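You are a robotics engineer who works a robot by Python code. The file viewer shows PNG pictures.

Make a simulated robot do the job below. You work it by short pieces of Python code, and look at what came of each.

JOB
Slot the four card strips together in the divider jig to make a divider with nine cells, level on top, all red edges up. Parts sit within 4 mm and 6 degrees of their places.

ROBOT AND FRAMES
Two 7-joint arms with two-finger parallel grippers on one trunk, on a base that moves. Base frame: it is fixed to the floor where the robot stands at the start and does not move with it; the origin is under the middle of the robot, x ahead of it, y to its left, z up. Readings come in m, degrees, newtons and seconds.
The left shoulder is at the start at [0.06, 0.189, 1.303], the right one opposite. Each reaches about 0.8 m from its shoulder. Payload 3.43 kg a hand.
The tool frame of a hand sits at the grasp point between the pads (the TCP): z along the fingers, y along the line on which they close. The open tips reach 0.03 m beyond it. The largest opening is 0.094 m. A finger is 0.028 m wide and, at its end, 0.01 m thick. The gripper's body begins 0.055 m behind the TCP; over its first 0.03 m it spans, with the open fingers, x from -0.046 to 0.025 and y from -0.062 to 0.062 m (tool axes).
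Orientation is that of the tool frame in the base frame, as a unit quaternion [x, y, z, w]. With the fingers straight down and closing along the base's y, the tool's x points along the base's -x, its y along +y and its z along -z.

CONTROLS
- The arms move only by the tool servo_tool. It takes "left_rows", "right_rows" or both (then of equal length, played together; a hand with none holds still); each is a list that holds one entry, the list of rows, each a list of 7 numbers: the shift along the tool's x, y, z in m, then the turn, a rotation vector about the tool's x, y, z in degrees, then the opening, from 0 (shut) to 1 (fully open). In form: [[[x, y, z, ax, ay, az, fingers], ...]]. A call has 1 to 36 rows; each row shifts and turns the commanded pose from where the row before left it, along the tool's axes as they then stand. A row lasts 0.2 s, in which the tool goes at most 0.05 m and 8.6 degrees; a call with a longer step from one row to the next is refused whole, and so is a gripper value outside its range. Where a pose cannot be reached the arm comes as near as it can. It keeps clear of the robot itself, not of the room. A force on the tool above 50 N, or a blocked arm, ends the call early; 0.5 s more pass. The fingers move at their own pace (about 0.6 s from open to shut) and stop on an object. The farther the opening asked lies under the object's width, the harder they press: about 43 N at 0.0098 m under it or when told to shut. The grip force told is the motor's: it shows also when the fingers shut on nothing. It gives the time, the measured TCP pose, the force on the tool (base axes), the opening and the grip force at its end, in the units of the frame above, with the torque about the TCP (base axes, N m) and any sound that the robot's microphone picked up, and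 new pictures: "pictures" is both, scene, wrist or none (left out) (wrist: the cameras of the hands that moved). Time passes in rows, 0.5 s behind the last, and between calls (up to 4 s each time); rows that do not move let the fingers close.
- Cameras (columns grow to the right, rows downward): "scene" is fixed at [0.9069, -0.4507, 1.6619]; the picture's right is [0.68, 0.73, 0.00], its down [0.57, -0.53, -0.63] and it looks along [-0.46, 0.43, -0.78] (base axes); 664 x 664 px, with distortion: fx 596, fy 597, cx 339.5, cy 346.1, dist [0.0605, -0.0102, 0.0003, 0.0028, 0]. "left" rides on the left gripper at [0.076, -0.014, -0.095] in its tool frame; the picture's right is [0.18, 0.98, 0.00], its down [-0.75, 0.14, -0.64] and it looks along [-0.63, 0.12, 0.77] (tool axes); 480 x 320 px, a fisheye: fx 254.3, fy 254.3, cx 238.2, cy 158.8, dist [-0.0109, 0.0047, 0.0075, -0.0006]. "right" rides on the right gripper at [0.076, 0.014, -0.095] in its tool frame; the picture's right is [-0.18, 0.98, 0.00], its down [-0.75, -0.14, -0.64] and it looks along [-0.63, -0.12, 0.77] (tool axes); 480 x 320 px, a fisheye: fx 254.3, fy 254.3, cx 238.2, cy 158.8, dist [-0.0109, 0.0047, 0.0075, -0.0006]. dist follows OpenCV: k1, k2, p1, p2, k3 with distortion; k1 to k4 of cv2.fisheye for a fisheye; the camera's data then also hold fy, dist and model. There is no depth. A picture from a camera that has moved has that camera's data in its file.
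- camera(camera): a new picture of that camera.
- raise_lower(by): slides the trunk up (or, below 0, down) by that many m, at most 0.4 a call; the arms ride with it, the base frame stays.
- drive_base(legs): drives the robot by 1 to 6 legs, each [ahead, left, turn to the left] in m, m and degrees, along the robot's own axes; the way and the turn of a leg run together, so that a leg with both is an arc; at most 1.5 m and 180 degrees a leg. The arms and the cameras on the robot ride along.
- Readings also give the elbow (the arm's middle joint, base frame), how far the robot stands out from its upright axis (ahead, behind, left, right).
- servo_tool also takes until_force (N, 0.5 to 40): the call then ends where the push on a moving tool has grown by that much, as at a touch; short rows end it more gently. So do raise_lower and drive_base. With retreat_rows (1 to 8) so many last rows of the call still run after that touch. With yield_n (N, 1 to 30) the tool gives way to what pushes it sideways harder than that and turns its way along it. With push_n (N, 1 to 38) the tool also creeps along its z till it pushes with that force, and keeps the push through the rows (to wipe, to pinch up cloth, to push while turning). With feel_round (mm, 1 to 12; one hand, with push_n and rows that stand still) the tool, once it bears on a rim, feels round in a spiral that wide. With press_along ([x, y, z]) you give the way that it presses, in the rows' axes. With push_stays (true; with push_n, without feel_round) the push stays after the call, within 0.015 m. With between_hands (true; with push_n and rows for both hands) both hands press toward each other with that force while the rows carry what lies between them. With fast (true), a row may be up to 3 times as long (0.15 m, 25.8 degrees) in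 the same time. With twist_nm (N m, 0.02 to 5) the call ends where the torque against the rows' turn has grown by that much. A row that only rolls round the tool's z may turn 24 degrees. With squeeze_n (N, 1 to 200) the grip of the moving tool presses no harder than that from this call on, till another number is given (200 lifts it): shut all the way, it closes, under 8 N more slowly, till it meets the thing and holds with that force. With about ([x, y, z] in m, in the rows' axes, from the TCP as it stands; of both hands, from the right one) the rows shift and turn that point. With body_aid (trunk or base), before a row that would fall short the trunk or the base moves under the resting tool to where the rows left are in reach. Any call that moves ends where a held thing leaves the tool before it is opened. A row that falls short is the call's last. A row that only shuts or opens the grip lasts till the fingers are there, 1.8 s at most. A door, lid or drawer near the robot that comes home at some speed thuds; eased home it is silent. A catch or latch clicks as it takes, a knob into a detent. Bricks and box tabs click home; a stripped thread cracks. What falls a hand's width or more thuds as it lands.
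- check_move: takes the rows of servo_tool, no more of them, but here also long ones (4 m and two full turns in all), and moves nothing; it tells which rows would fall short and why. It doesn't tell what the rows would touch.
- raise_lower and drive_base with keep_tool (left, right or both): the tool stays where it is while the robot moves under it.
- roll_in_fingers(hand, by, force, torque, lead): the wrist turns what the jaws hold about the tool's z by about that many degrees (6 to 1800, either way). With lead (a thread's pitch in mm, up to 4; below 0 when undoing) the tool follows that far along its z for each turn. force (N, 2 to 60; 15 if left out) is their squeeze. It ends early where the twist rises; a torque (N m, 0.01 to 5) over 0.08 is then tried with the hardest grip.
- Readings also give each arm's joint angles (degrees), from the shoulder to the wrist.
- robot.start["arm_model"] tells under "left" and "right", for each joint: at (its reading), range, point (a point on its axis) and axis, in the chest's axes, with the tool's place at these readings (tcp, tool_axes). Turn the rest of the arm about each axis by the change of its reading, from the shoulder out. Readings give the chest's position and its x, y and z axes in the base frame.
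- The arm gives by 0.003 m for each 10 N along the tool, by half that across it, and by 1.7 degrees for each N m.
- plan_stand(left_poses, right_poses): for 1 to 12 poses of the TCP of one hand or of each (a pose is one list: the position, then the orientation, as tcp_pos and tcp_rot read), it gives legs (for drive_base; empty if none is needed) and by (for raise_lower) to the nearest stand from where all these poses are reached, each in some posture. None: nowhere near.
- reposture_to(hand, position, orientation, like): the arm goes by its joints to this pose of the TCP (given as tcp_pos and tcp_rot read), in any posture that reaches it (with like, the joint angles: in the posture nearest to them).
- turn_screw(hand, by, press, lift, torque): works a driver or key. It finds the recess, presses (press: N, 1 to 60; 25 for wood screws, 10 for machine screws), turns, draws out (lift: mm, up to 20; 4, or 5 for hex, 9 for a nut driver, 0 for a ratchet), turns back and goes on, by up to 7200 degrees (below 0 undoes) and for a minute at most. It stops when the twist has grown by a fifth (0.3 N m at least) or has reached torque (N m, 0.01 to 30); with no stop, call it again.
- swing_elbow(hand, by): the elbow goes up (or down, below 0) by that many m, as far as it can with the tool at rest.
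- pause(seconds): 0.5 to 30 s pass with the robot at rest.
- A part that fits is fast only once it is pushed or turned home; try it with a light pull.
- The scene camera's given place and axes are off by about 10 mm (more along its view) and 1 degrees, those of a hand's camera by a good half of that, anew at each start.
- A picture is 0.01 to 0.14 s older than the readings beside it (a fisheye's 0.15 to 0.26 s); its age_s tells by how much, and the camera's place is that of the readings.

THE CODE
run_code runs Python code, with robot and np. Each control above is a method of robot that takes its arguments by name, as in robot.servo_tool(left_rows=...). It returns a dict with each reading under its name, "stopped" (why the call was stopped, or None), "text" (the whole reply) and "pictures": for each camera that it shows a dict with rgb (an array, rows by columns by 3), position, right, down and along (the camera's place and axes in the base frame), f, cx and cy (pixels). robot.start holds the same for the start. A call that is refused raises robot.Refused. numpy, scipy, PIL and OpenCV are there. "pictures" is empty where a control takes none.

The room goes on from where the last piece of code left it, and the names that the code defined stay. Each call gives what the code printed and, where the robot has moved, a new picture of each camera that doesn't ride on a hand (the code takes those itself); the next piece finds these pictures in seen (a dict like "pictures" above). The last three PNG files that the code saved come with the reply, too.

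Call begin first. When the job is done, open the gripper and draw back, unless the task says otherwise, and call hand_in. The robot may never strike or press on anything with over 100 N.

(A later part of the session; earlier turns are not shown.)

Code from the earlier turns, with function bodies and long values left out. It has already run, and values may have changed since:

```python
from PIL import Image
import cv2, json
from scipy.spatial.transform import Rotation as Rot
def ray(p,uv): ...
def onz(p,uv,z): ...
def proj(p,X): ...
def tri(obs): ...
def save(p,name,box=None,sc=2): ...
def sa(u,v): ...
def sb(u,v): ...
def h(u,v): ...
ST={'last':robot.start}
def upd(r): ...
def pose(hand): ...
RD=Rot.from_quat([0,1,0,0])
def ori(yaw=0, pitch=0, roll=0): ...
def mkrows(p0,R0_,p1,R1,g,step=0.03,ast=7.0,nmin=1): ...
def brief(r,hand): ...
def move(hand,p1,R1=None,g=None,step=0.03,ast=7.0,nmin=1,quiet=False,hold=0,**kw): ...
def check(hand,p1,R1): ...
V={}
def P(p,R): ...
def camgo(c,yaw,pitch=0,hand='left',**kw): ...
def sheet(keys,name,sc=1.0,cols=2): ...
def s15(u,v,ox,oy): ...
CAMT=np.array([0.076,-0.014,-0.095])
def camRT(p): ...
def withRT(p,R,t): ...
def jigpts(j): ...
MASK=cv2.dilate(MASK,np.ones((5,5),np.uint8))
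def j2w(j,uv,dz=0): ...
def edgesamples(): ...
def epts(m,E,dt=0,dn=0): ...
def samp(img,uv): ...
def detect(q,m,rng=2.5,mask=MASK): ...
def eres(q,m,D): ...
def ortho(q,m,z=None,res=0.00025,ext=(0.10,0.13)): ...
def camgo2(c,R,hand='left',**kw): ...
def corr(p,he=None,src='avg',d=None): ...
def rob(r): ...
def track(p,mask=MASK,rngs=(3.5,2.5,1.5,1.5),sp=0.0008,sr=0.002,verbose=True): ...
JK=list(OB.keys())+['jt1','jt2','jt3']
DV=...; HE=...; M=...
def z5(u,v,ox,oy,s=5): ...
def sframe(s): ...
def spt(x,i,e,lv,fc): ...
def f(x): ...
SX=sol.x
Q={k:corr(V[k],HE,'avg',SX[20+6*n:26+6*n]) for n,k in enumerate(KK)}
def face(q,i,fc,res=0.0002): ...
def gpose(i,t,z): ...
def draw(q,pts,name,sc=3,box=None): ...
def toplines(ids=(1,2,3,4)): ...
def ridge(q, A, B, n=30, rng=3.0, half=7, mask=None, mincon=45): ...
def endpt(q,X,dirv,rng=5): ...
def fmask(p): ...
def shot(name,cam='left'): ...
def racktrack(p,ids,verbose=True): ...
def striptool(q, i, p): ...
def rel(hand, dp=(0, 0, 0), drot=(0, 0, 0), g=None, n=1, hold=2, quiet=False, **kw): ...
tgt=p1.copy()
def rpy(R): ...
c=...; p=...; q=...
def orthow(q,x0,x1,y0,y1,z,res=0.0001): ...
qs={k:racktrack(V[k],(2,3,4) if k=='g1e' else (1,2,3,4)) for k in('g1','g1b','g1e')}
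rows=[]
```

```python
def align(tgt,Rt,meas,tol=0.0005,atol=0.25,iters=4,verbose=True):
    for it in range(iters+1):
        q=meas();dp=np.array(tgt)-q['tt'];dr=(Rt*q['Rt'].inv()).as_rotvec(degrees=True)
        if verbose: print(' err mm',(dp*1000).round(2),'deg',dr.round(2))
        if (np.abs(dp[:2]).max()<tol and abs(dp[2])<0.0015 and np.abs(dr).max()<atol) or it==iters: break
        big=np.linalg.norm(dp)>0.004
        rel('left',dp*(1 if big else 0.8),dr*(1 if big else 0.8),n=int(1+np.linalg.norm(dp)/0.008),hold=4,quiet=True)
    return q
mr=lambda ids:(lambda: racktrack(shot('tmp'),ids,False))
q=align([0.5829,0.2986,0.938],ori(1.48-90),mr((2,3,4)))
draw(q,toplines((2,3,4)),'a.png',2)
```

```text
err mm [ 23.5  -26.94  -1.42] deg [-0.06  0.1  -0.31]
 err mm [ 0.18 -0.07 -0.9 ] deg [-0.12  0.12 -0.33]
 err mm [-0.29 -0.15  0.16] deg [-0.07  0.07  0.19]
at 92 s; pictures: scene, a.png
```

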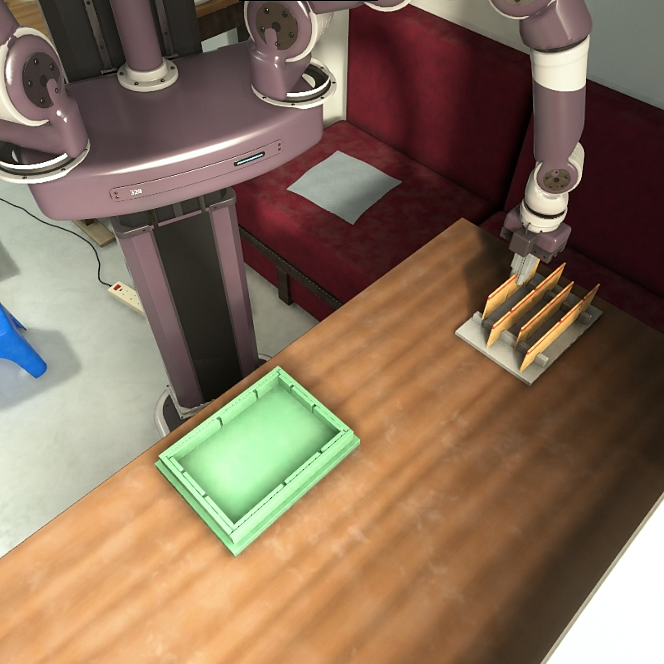

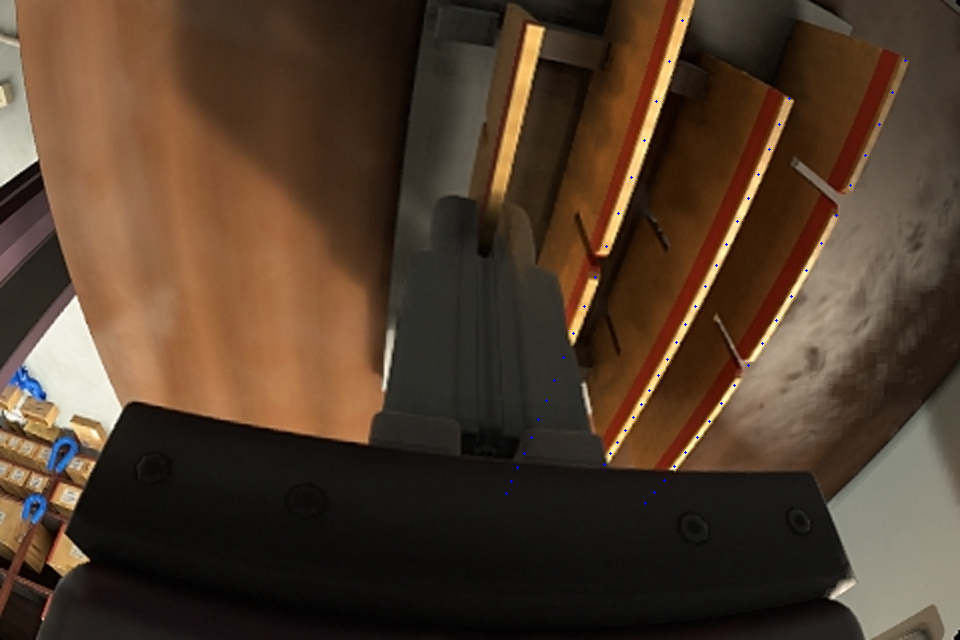

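```python
rel('left',(0,0,-0.012),n=6,hold=2,until_force=4)
q=mr((2,3,4))();print(q['tt'],rpy(q['Rt']))
if not ST['last']['stopped']:
    rel('left',(0,0,0.9158-q['tt'][2]),n=6,hold=2,until_force=4)
    q=mr((2,3,4))();print(q['tt'],rpy(q['Rt']))
draw(q,toplines((2,3,4)),'a.png',2)
```

```text
left t 93.7 pos [0.5829, 0.2991, 0.9251] rpy [ 8.000e-02  8.000e-02 -8.879e+01] F [0.3, -0.1, -0.4] T [-0.01, 0.02, -0.01] w 0.0021 ff 26.9 stop None
[0.58332253 0.29876293 0.92564056] [ 8.000e-02  1.100e-01 -8.867e+01]
left t 95.5 pos [0.5829, 0.2985, 0.9185] rpy [ 8.000e-02  8.000e-02 -8.879e+01] F [0.9, 0.5, 0.5] T [0.03, 0.03, -0.01] w 0.0021 ff 27.2 stop None
[0.58328226 0.29848062 0.91680667] [ 0.000e+00  7.000e-02 -8.868e+01]
at 96 s; pictures: scene, a.png
```

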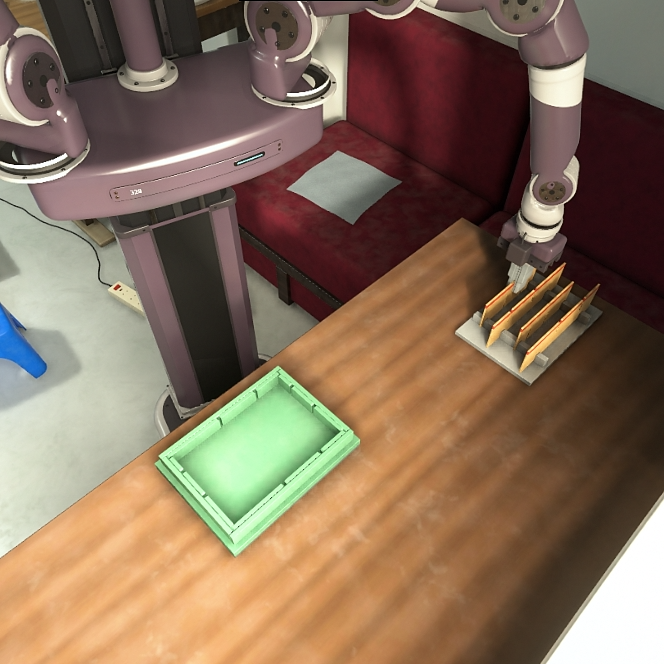

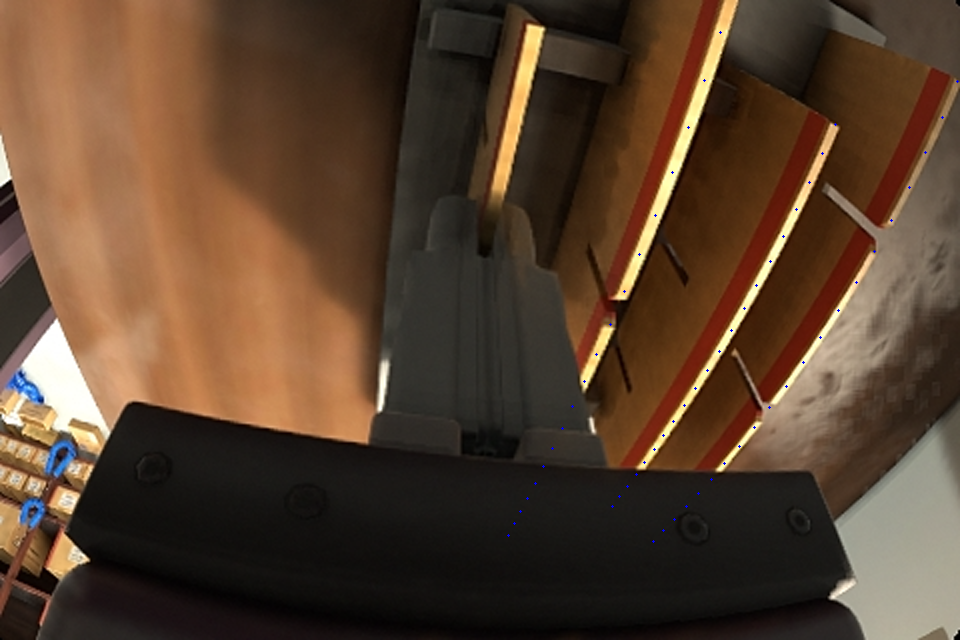

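```python
rel('left',(0,0,-0.002),n=2,hold=2,until_force=3)
rel('left',g=0.2,hold=4)
rel('left',(0,0,0.045),n=5,hold=2)
SX[0:4]=[0.5836,0.283,np.radians(1.4),0]
p4,y4=gpose(4,0.0,0.96)
move('left',p4,ori(y4-90),g=0.2,hold=4)
print(ST['last']['left_joint angles'])
q=align(np.r_[p4[:2],0.95],ori(y4-90),mr((2,3,4)),tol=0.001,atol=0.4)
c,e=striptool(q,4,V['tmp'])
draw(q,toplines(),'a.png',2)
```

```text
left t 96.7 pos [0.5836, 0.2975, 0.9156] rpy [-8.000e-02  8.000e-02 -8.879e+01] F [-0.6, 0.8, -0.3] T [0.02, -0.02, 0.01] w 0.0021 ff 26.7 stop stopped in row 3 (left hand): the force on the tool changed by as much as was asked; the commanded pose now lies on the row's line, as far along as the tool got
left t 97.8 pos [0.5834, 0.2997, 0.9145] rpy [-8.000e-02  8.000e-02 -8.879e+01] F [-0.1, -1.3, 0.1] T [0.01, -0.01, 0.01] w 0.0188 ff 0.1 stop None
left t 99.3 pos [0.5848, 0.2984, 0.9609] rpy [-8.000e-02  8.000e-02 -8.879e+01] F [0.3, -0.4, -0.8] T [0.03, -0.02, -0.02] w 0.0188 ff 0.1 stop None
left t 101.1 pos [0.6873, 0.2812, 0.9608] rpy [-8.000e-02  8.000e-02 -8.879e+01] F [0.9, 0.3, 0.1] T [0.01, -0.02, 0.05] w 0.0188 ff 0.1 stop None
[36.1, 70.6, 5.0, 68.2, -0.1, 36.1, -110.5]
 err mm [  4.33   1.74 -10.03] deg [-0.1  -0.09  0.14]
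 err mm [-1.39  0.45 -0.3 ] deg [ 0.14  0.28 -0.29]
 err mm [-0.57 -0.79  0.73] deg [-0.13 -0.12  0.15]
strip 4 n 18 y0 -0.46 mm, heading -0.68 deg ends x [-108.2  106.4] depth [40.9 41.4] width px 4.9
at 103 s; pictures: scene, a.png
```

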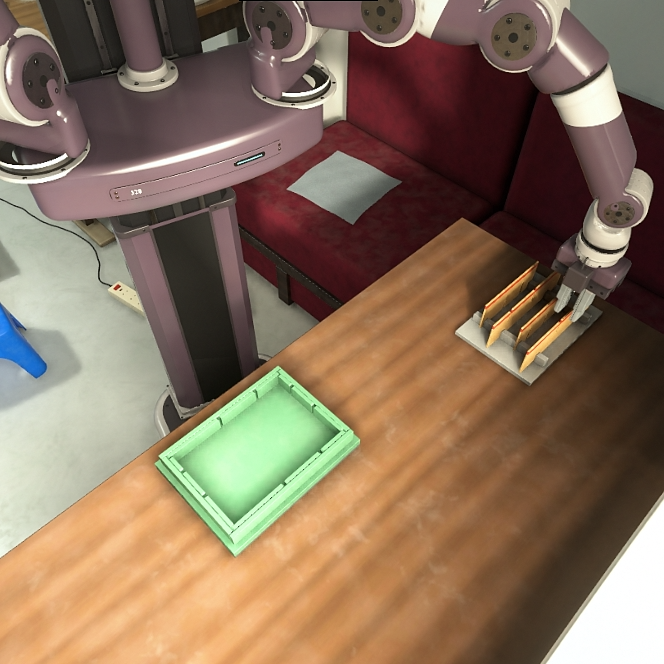

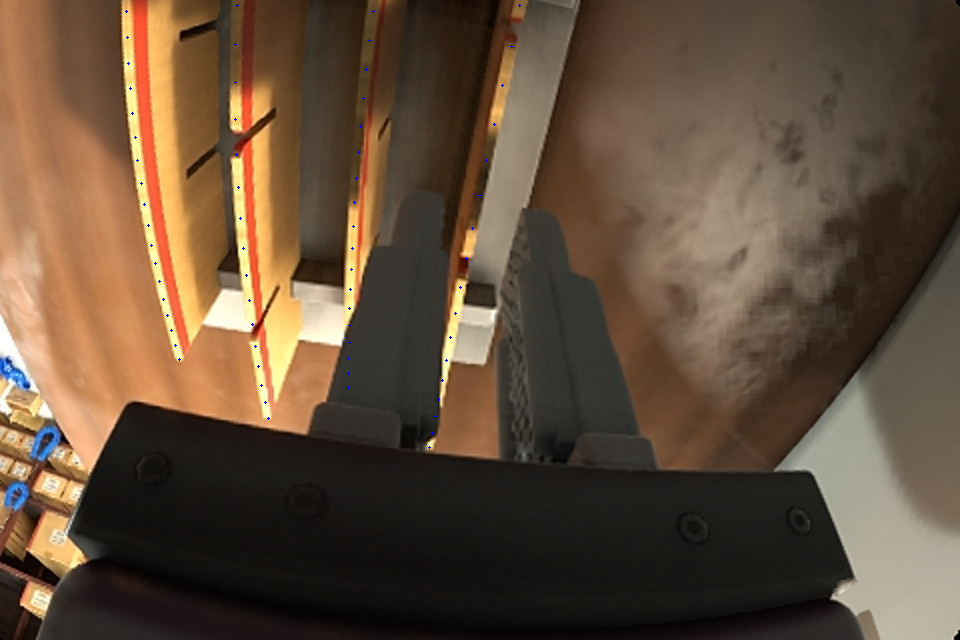

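```python
rel('left',np.r_[p4[:2],0.915]-q['tt'],n=6,hold=4,until_force=5)
q=align(np.r_[p4[:2],0.915],ori(y4-90),mr((2,3,4)),tol=0.0006,atol=0.3,iters=2)
c,e=striptool(q,4,V['tmp'])
draw(q,toplines(),'a.png',3)
```

```text
left t 105.7 pos [0.6919, 0.2846, 0.9168] rpy [-8.00e-02  8.00e-02 -8.87e+01] F [0.2, 0.4, -0.7] T [0.01, -0.01, -0.02] w 0.0188 ff 0.1 stop None
 err mm [-0.68 -1.9  -1.69] deg [-0.13 -0.12  0.11]
 err mm [-0.63  0.12 -0.69] deg [-0.08 -0.09  0.12]
 err mm [ 0.06 -1.03  0.35] deg [ 0.21  0.28 -0.38]
strip 4 n 9 y0 0.19 mm, heading 0.45 deg ends x [-108.3  106.3] depth [6.9 6.1] width px 5.5
at 108 s; pictures: scene, a.png
```

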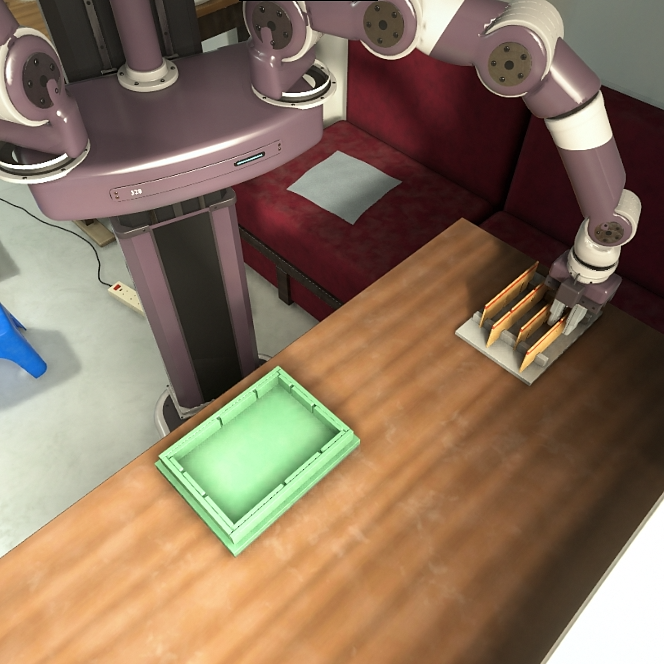

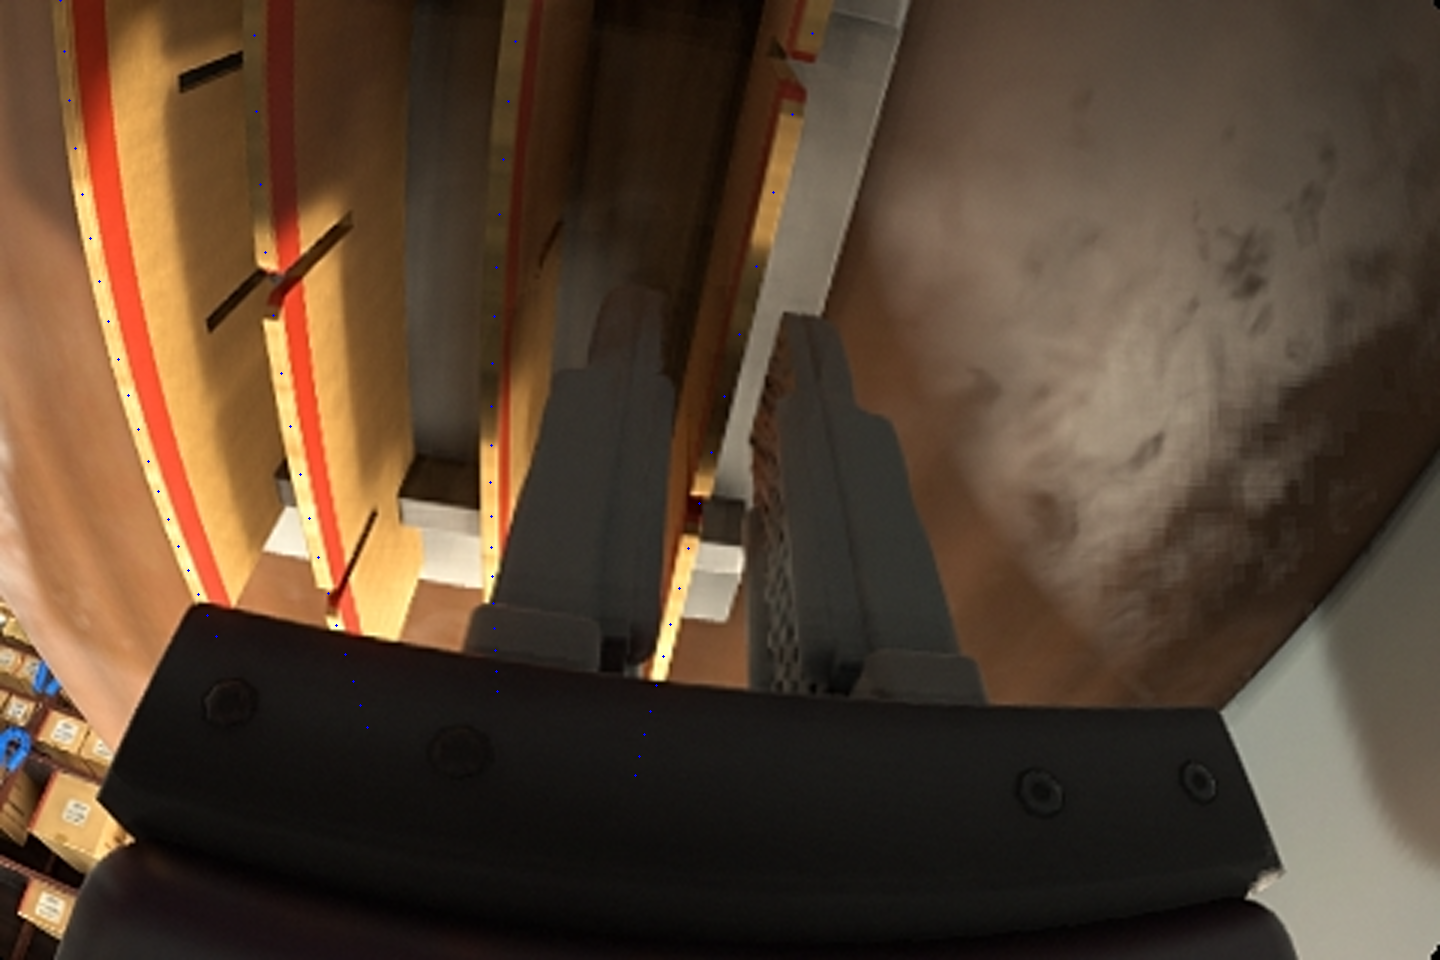

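```python
rel('left',g=0.1,hold=2)
rel('left',g=0.0,hold=7,squeeze_n=30)
p=shot('g4');q=racktrack(p,(1,2,3));c,e=striptool(q,4,p);print(q['tt'],rpy(q['Rt']))
E4=e.copy()
rel('left',(0,0,0.025),n=8,hold=1,until_force=8)
if not ST['last']['stopped']:
    rel('left',(0,0,0.075),n=5,hold=3)
p=shot('h4');save(p,'a.png',None,3)
```

```text
left t 108.9 pos [0.6904, 0.2832, 0.9135] rpy [ 8.000e-02 -2.400e-01 -8.822e+01] F [1.0, 0.3, 0.3] T [0.02, -0.02, -0.02] w 0.0101 ff 0.1 stop None
left t 110.9 pos [0.6901, 0.2829, 0.9138] rpy [  0.32  -0.17 -88.22] F [0.7, 0.1, 1.2] T [-0.05, -0.04, 0.02] w 0.0022 ff 26.4 stop None
racktrack 42 mad 0.07 [-0.1 -0.   0.8] [-0.    0.02 -0.03]
strip 4 n 2 y0 0.64 mm, heading -0.72 deg ends x [-107.3  107.3] depth [7.4 7.1] width px 7.8
[0.69046942 0.28311828 0.91538807] [  0.3   -0.09 -88.2 ]
left t 112.9 pos [0.6893, 0.2845, 0.9393] rpy [ 8.000e-02  8.000e-02 -8.822e+01] F [-0.1, 0.6, -0.8] T [0.01, -0.01, 0.0] w 0.0019 ff 22.4 stop None
left t 114.6 pos [0.691, 0.2835, 1.014] rpy [ 8.000e-02  8.000e-02 -8.822e+01] F [0.0, 1.1, -0.8] T [0.02, -0.03, 0.02] w 0.0019 ff 23.1 stop None
at 115 s; pictures: scene, a.png
```

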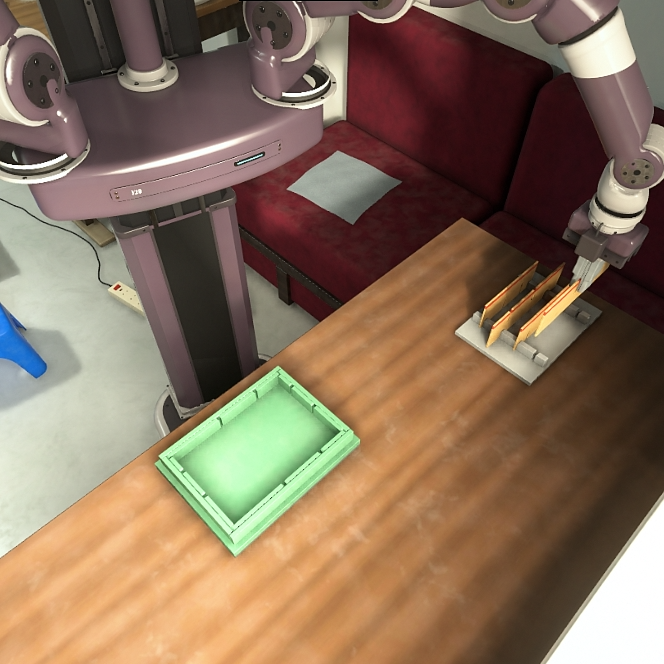

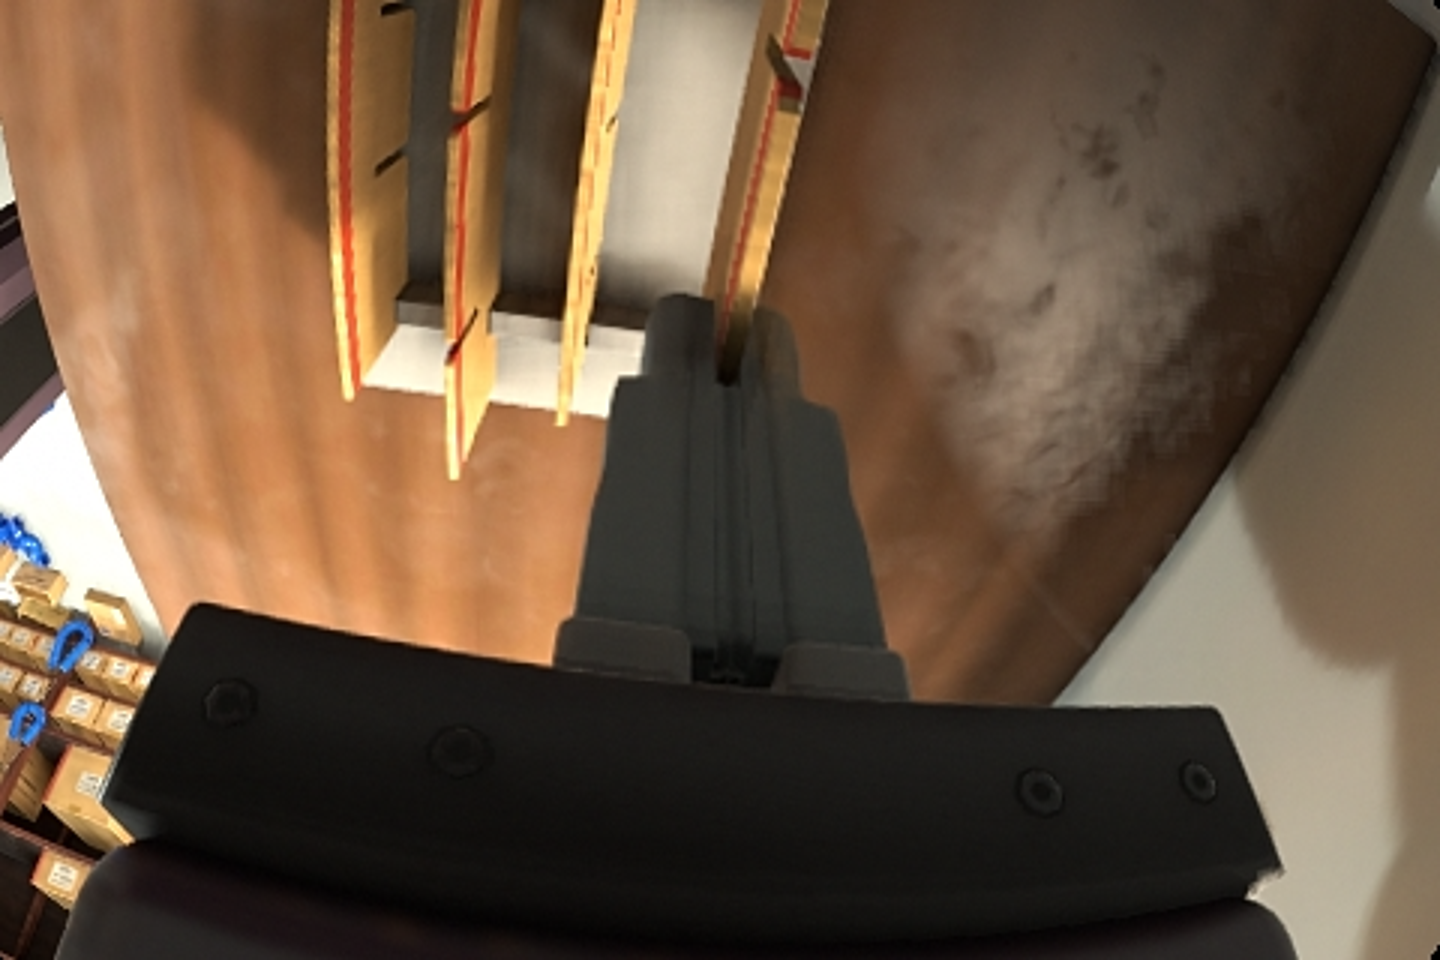

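```python
def intool(p,uv,z):
    q=corr(p);d=q['Rt'].inv().apply(ray(q,uv));o=CAMT+HE[:3]
    return o+d*((z-o[2])/d[:,2:3])
print(intool(V['h4'],[z5(797,48,0,0,3),z5(790,111,0,0,3)],0.0072)*1000)
QJ={k:corr(V[k],HE,'avg',DV[k]) for k in JK}
GP=dict(W1=(-0.0755,-0.014),W2=(-0.0755,0.0578),E1=(0.0755,-0.014),E2=(0.0755,0.0578),S1=(-0.0413,-0.1055),S2=(0.010,-0.1055),N1=(-0.0413,0.1055),N2=(0.010,0.1055))
def patch(q,name,res=0.0001,hw=0.008):
    c=np.array(GP[name]);s=np.arange(-hw,hw,res);A,B=np.meshgrid(s,s,indexing='ij')
    uv=np.stack([c[0]+A.ravel(),c[1]+B.ravel()],1) if name[0] in'WE' else np.stack([c[0]+B.ravel(),c[1]+A.ravel()],1)
    u=proj(q,j2w(M,uv)).reshape(*A.shape,2).astype(np.float32)
    im=cv2.remap(q['rgb'],u[...,0],u[...,1],cv2.INTER_CUBIC);n=len(s)//2
    cv2.line(im,(n,0),(n,25),(255,0,0),1);cv2.line(im,(n,2*n-25),(n,2*n),(255,0,0),1)
    return im
rows=[]
for name in GP:
    X=j2w(M,[GP[name]])[0];L=[]
    for k,q in QJ.items():
        u=proj(q,X)[0]
        if 8<u[0]<472 and 5<u[1]<300 and not MASK[int(u[1]),int(u[0])]:
            d=q['position']-X;lat=abs(d[1] if name[0] in'WE' else d[0])/d[2]
            L.append((lat+np.linalg.norm(d)*2,k))
    L.sort();ks=[k for _,k in L[:6]];print(name,ks)
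    ims=[patch(QJ[k],name) for k in ks]
    while len(ims)<6: ims.append(ims[0]*0)
    rows.append(np.hstack(ims))
Image.fromarray(np.vstack(rows)).save('a.png')
```

```text
[[60.98833516 -0.68941424  7.2       ]
 [52.82544604  0.22033708  7.2       ]]
W1 ['jt1', 'j0', 'j0b', 'j180', 'j180b', 'j45']
W2 ['jt2', 'j0b', 'jt1', 'j0', 'j180b', 'j-45']
E1 ['j-90c', 'j180b', 'jt1', 'j0', 'jt3', 'j0b']
E2 ['j180b', 'jt2', 'jt1', 'j-90', 'j0b', 'j-45']
S1 ['j-90c', 'jt1', 'j90', 'j45', 'jt3', 'j-90']
S2 ['j90', 'j-90c', 'jt1', 'j180', 'j-90', 'j180b']
N1 ['j-90b', 'j90b', 'jt1', 'jt2', 'jt3', 'j-45']
N2 ['j90b', 'j-90b', 'j-90', 'j90', 'j180', 'j180b']
at 115 s; pictures: a.png
```

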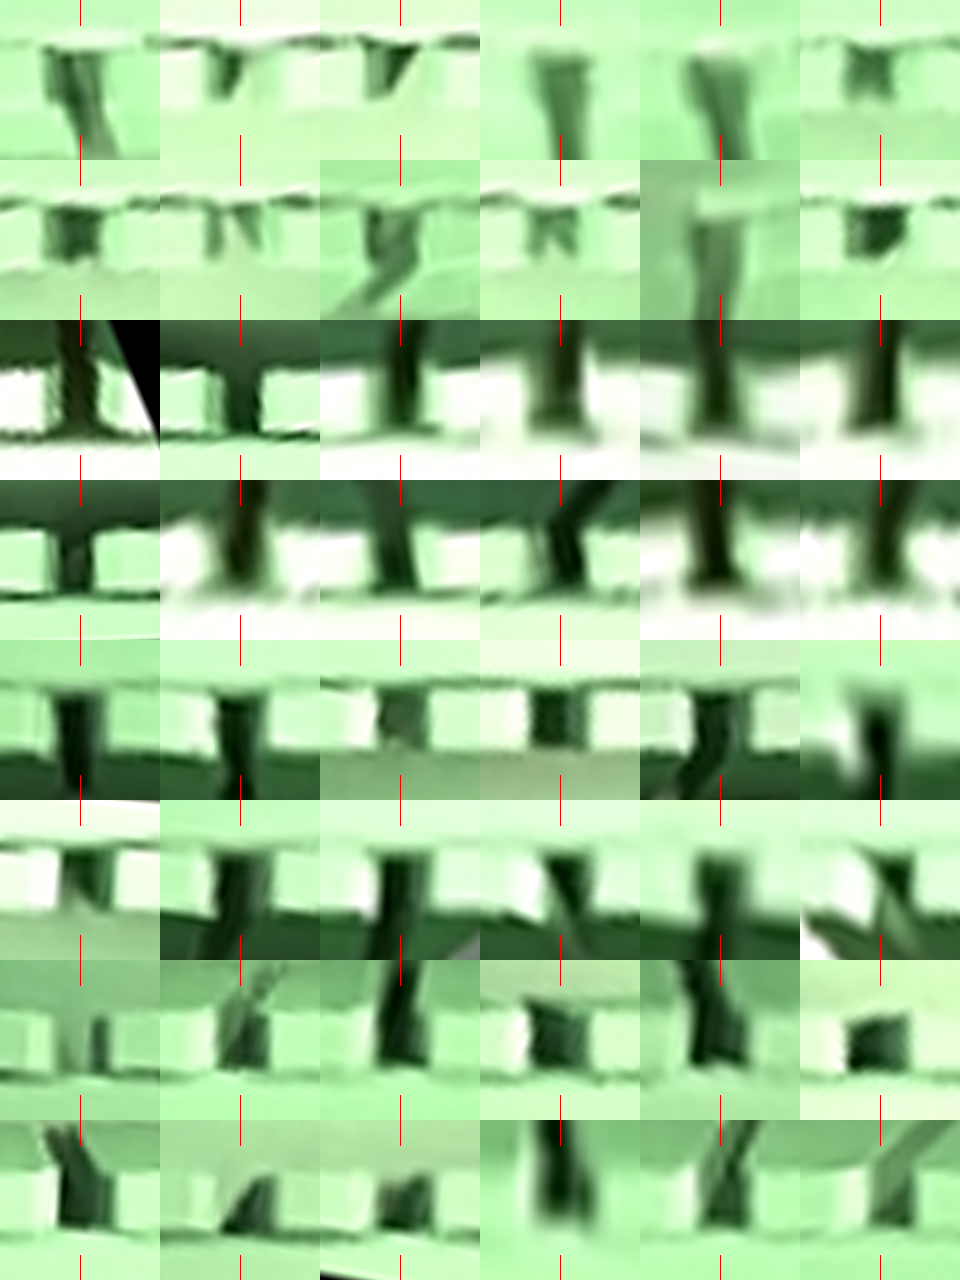

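```python
GX=(-0.0418,0.0098);GY=(-0.0140,0.0574);JY=np.degrees(M[2])
PLACED=[]   # list of (axis, coordinate)
def boxmask(m,q,pts):
    u=proj(q,pts);ok=(np.array(pts)-q['position'])@q['along']>0.01
    if ok.sum()>2: cv2.fillConvexPoly(m,cv2.convexHull(np.clip(u[ok],-2000,2000).astype(np.int32)),1)
def jmask(p,held=None):
    q=corr(p);m=np.zeros((320,480),np.uint8)
    if held is not None:
        xs=np.linspace(held[0],held[1],12)
        for a,b in zip(xs[:-1],xs[1:]):
            boxmask(m,q,q['tt']+q['Rt'].apply([[x,y,z] for x in(a,b) for y in(-0.002,0.002) for z in(0.006,0.067)]))
    for ax,c in PLACED:
        hl=0.108 if ax=='L' else 0.079;ts=np.linspace(-hl,hl,14)
        for a,b in zip(ts[:-1],ts[1:]):
            uv=[(c+w,t) if ax=='L' else (t,c+w) for t in(a,b) for w in(-0.002,0.002)]
            boxmask(m,q,np.vstack([j2w(M,uv,0.036),j2w(M,uv,-0.0)]))
    return cv2.dilate(m,np.ones((7,7),np.uint8))|fmask(p)
def mj(held,verbose=False):
    def g():
        p=shot('tmp');q,d,D=track(p,jmask(p,held),rngs=(3,2,1.5),sp=0.0008,sr=0.0015,verbose=verbose)
        q['D']=D
        if verbose: print('   pts x-walls',int((D[0][:,1]==0).sum()),'y-walls',int((D[0][:,1]==1).sum()))
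        return q
    return g
def showj(q,name,sc=3):
    im=cv2.resize(q['rgb'],None,fx=sc,fy=sc,interpolation=cv2.INTER_CUBIC)
    for u,v in (proj(q,epts(M,q['D'][0]))+0.5)*sc-0.5: cv2.circle(im,(int(round(u)),int(round(v))),1,(0,0,255),-1)
    for u,v in (proj(q,j2w(M,[(x,s*0.1055) for x in GX for s in(-1,1)]+[(s*0.0755,y) for y in GY for s in(-1,1)]))+0.5)*sc-0.5: cv2.circle(im,(int(round(u)),int(round(v))),2,(255,0,255),-1)
    Image.fromarray(im).save(name)
T=j2w(M,[(GX[1],0)])[0];RT=ori(JY-90)
move('left',[0.62,0.05,1.02],RT,step=0.025,quiet=True)
move('left',[T[0],T[1],1.01],RT,step=0.025,hold=2)
q=align([T[0],T[1],0.975],RT,mj((-0.107,0.107),True),tol=0.002,atol=0.5,iters=2)
showj(q,'a.png')
```

```text
left t 121.4 pos [0.5251, -0.2477, 1.008] rpy [  0.     0.16 -88.06] F [-0.6, 0.0, 0.0] T [0.03, -0.05, 0.01] w 0.0019 ff 23.1 stop None
track n 209 mad 0.08 [ 0.   0.8 -0.5] [0.03 0.01 0.06]
   pts x-walls 178 y-walls 31
 err mm [  0.11   1.4  -32.69] deg [-0.23 -0.02 -0.34]
track n 217 mad 0.08 [0.2 0.6 0.3] [-0.02  0.02  0.01]
   pts x-walls 187 y-walls 30
 err mm [-0.44 -1.23 -1.18] deg [0.01 0.28 0.17]
at 123 s; pictures: scene, a.png
```

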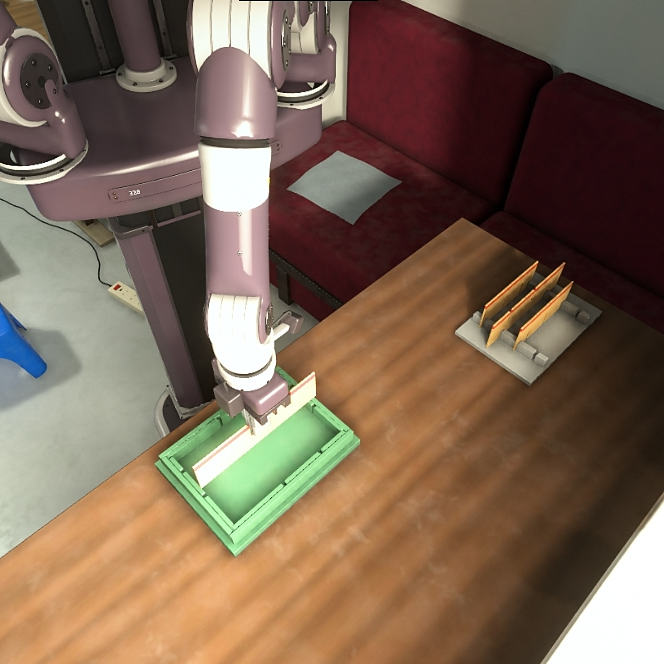

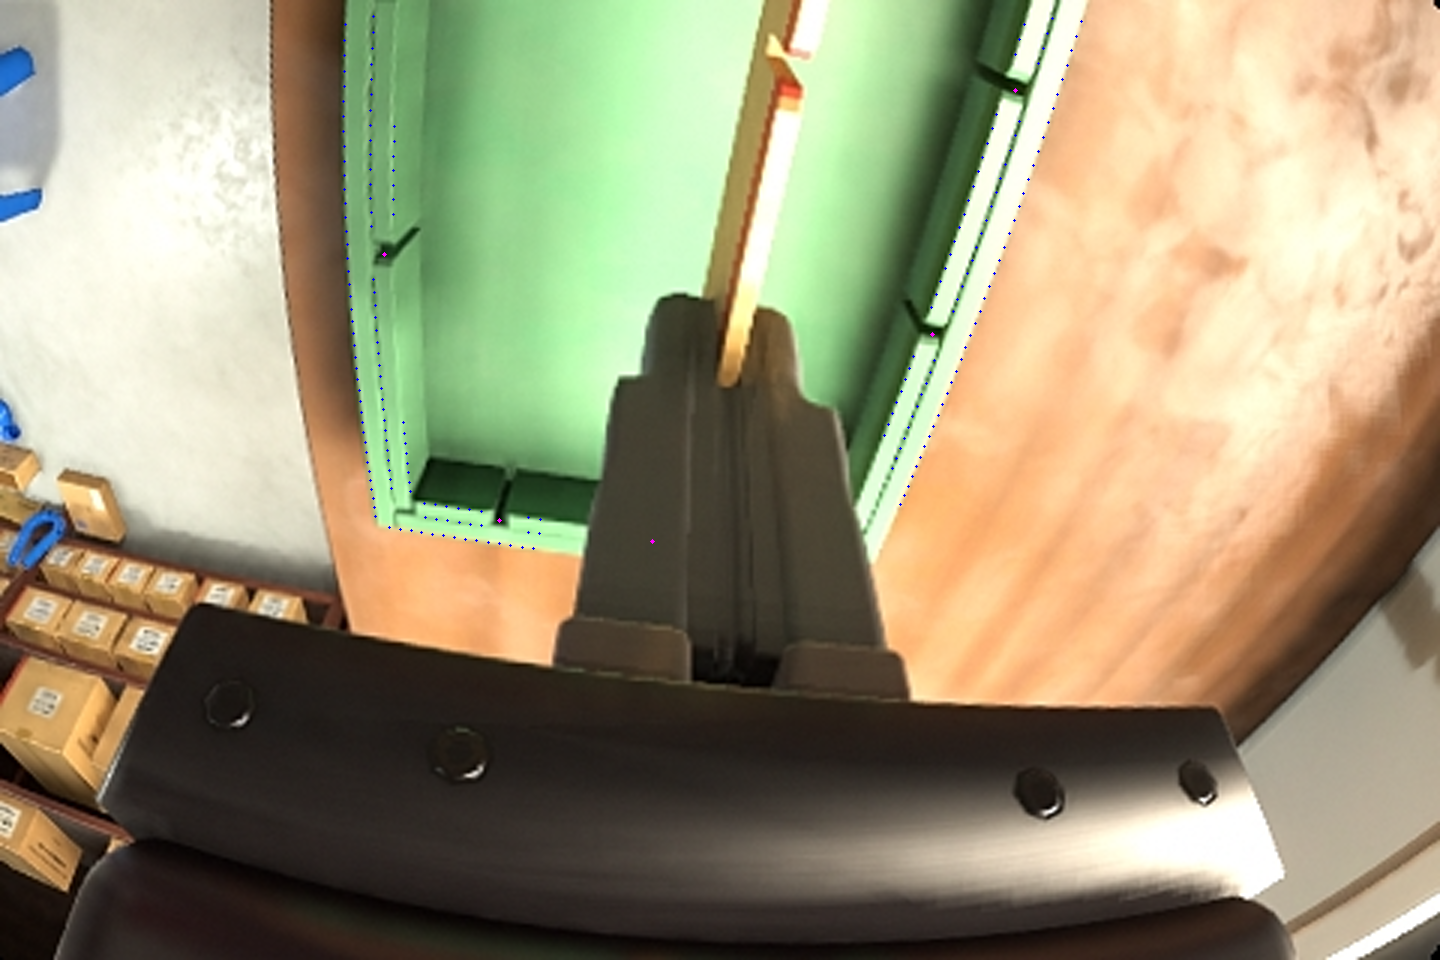

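```python
def w2j(X):
    X=np.atleast_2d(X)-np.r_[M[0],M[1],M[3]];c,s=np.cos(M[2]),np.sin(M[2])
    return np.stack([c*X[:,0]+s*X[:,1],-s*X[:,0]+c*X[:,1],X[:,2]],1)
def bott(q,held,zb=0.066): return w2j(q['tt']+q['Rt'].apply([[held[0],0,zb],[held[1],0,zb]]))
def fine(held,goal,zb_goal,RT,tol=0.0005,iters=6,zb=0.066,gain=0.7):
    # goal: jig xy of the middle of the strip's lower edge
    for it in range(iters+1):
        q=mj(held)();b=bott(q,held,zb);mid=b.mean(0)
        e=np.r_[np.array(goal)-mid[:2],zb_goal-mid[2]];dr=(RT*q['Rt'].inv()).as_rotvec(degrees=True)
        print(' ends',(b*1000).round(1).tolist(),'err',(e*1000).round(2),'rot',dr.round(2))
        if (np.abs(e[:2]).max()<tol and abs(e[2])<0.0015 and abs(dr[2])<0.3 and np.abs(dr[:2]).max()<0.45) or it==iters: break
        dp=Rot.from_euler('z',M[2]).apply(e);big=np.linalg.norm(dp)>0.004;k=1 if big else gain
        dr=np.where(np.abs(dr)>0.25,dr*0.6,0)
        dp=dp*k-np.cross(np.radians(dr),q['Rt'].apply([np.mean(held),0,zb]))
        r=rel('left',dp,dr,n=int(1+np.linalg.norm(dp)/0.004),hold=4,quiet=True,until_force=5)
        if r['stopped']: break
    return q
H4=(-0.1073,0.1073)
q=fine(H4,(GX[1],0.0002),0.004,RT)
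showj(q,'a.png',2)
s=shot('s','scene');save(s,'b.png',(140,350,380,570),4)
```

```text
ends [[10.3, -106.1, 27.2], [10.9, 108.5, 27.2]] err [ -0.79  -0.99 -23.2 ] rot [0.01 0.28 0.17]
 ends [[9.4, -106.0, 4.0], [10.0, 108.6, 3.9]] err [ 0.09 -1.12  0.08] rot [0.03 0.2  0.18]
 ends [[9.9, -107.6, 4.1], [10.6, 107.0, 4.0]] err [-0.43  0.51 -0.03] rot [0.03 0.24 0.18]
 ends [[10.0, -107.6, 4.1], [10.6, 107.0, 4.0]] err [-0.49  0.52 -0.01] rot [0.02 0.23 0.18]
 ends [[9.2, -106.5, 4.3], [9.9, 108.1, 4.0]] err [ 0.25 -0.62 -0.17] rot [0.06 0.29 0.18]
 ends [[9.6, -106.4, 4.8], [10.2, 108.2, 3.6]] err [-0.13 -0.67 -0.2 ] rot [ 0.34 -0.12  0.16]
 ends [[8.9, -107.6, 4.8], [9.6, 107.0, 3.6]] err [ 0.55  0.47 -0.2 ] rot [ 0.34 -0.11  0.16]
at 132 s; pictures: scene, a.png, b.png
```

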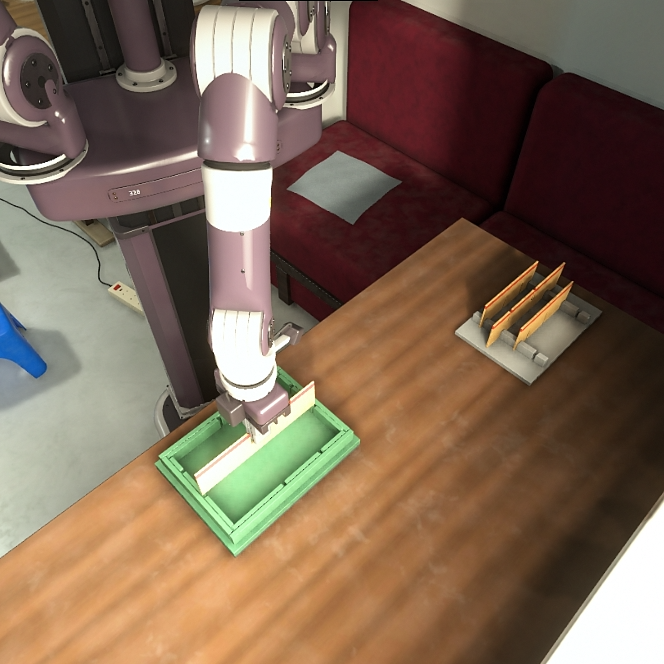

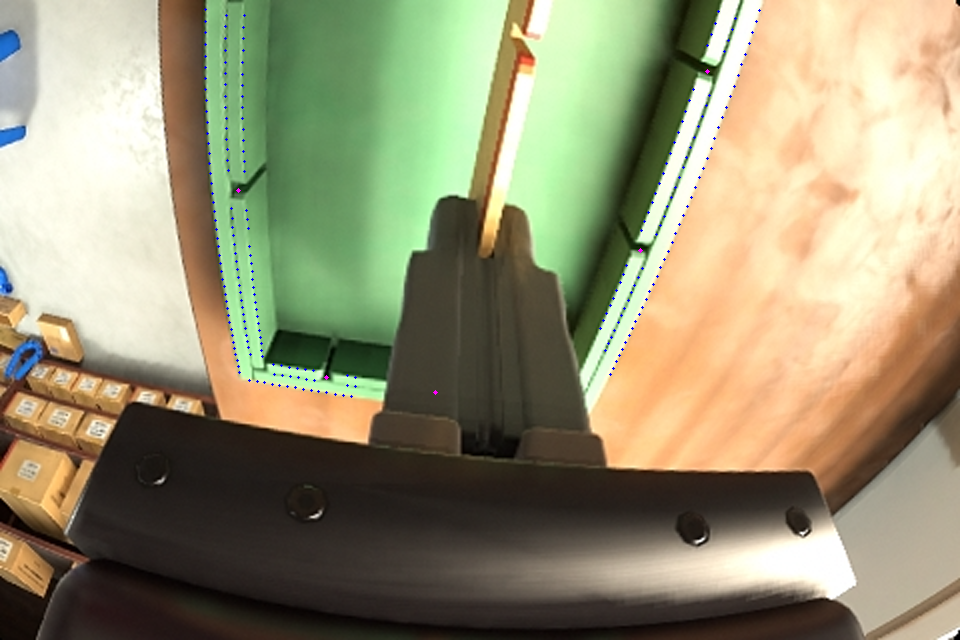

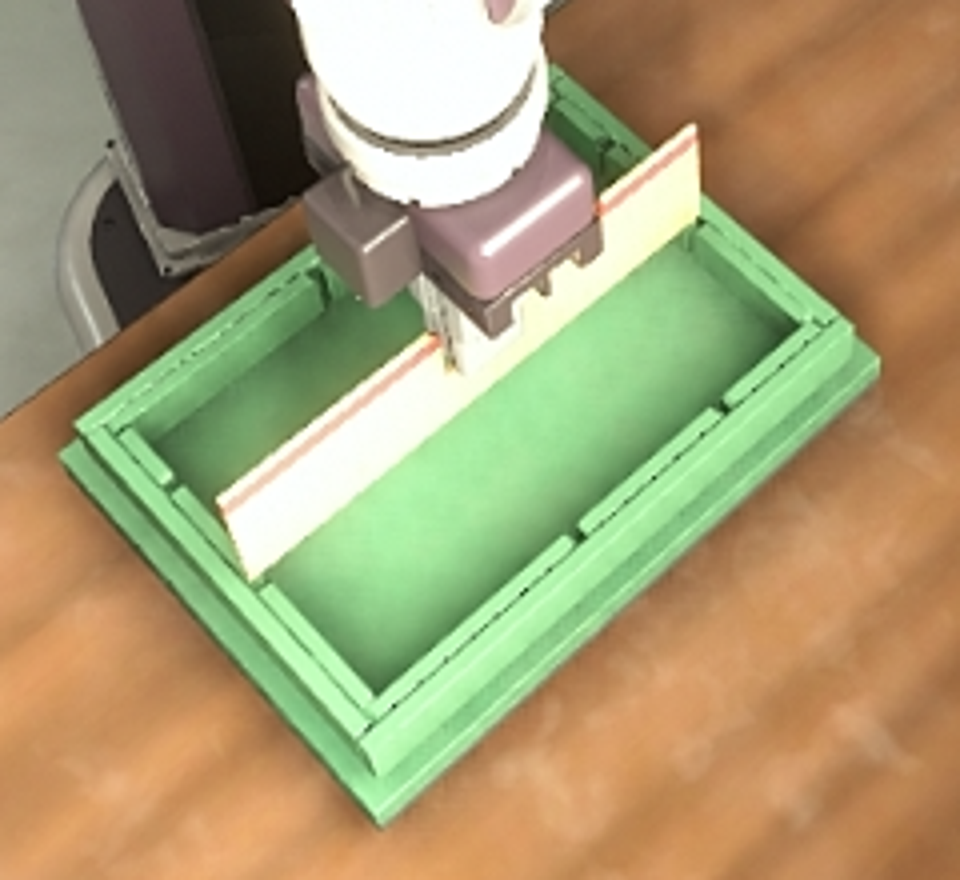

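```python
def down(held,dz,goal=None,f=4,zb=0.066,k=0.4):
    global q
    dp=np.array([0,0,-dz])
    if goal is not None:
        e=np.array(goal)-bott(q,held,zb).mean(0)[:2];dp+=Rot.from_euler('z',M[2]).apply(np.r_[e*k,0])
    r=rel('left',dp,n=max(2,int(dz/0.0015)),hold=3,until_force=f)
    q=mj(held)();print(' ends',(bott(q,held,zb)*1000).round(1).tolist(),rpy(q['Rt']))
    return r
for dz in (0.003,0.004,0.006):
    if down(H4,dz,(GX[1],0.0002))['stopped']: break
s=shot('s','scene');save(s,'b.png',(140,350,380,570),4)
```

```text
left t 132.7 pos [0.5252, -0.246, 0.9503] rpy [ -0.    -0.32 -88.54] F [0.1, 0.0, -0.9] T [0.03, -0.05, 0.01] w 0.0019 ff 22.4 stop None
 ends [[9.6, -107.5, 2.3], [10.2, 107.1, 0.9]] [ -0.09  -0.36 -88.5 ]
left t 133.8 pos [0.5245, -0.2466, 0.9479] rpy [ -0.17  -0.48 -88.54] F [0.1, 0.8, 1.1] T [-0.01, -0.02, 0.0] w 0.0019 ff 22.9 stop stopped in row 3 (left hand): the force on the tool changed by as much as was asked; the commanded pose now lies on the row's line, as far along as the tool got
 ends [[9.1, -108.1, -0.1], [9.6, 106.5, -1.6]] [ -0.13  -0.4  -88.47]
at 134 s; pictures: scene, b.png
```

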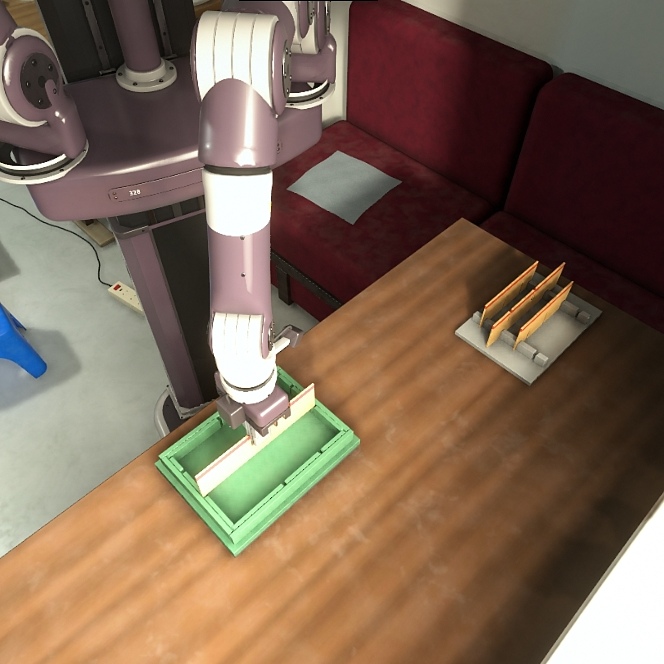

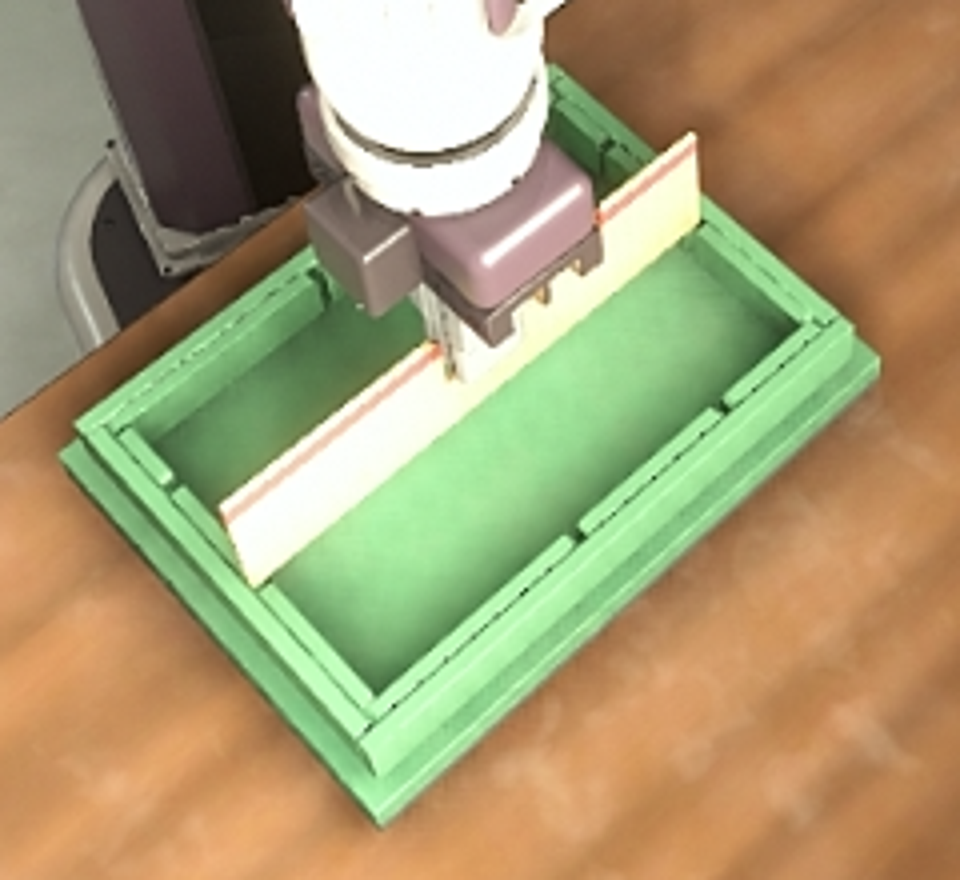

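```python
r=upd(robot.pause(seconds=2));brief(r,'left')
p=V['tmp']
Image.fromarray(np.hstack([cv2.resize(V[k]['rgb'][0:60,235:295],None,fx=8,fy=8,interpolation=cv2.INTER_CUBIC) for k in('h4','tmp')])).save('a.png')
rel('left',(0.0003,0.0006,0.002),(0.25,0.15,0),n=2,hold=4)
q=mj(H4)();print(' ends',(bott(q,H4)*1000).round(1).tolist(),rpy(q['Rt']))
```

```text
left t 135.8 pos [0.5245, -0.2466, 0.9478] rpy [ -0.17  -0.48 -88.54] F [-0.5, 2.2, 0.9] T [-0.04, 0.0, 0.01] w 0.0019 ff 23.0 stop None
left t 137.1 pos [0.5244, -0.2457, 0.9495] rpy [ -0.17  -0.32 -88.54] F [1.1, -0.3, 0.9] T [0.02, 0.03, -0.05] w 0.0019 ff 23.3 stop None
 ends [[9.4, -107.1, 1.0], [10.0, 107.5, -0.3]] [ -0.2   -0.33 -88.51]
at 137 s; pictures: scene, a.png
```

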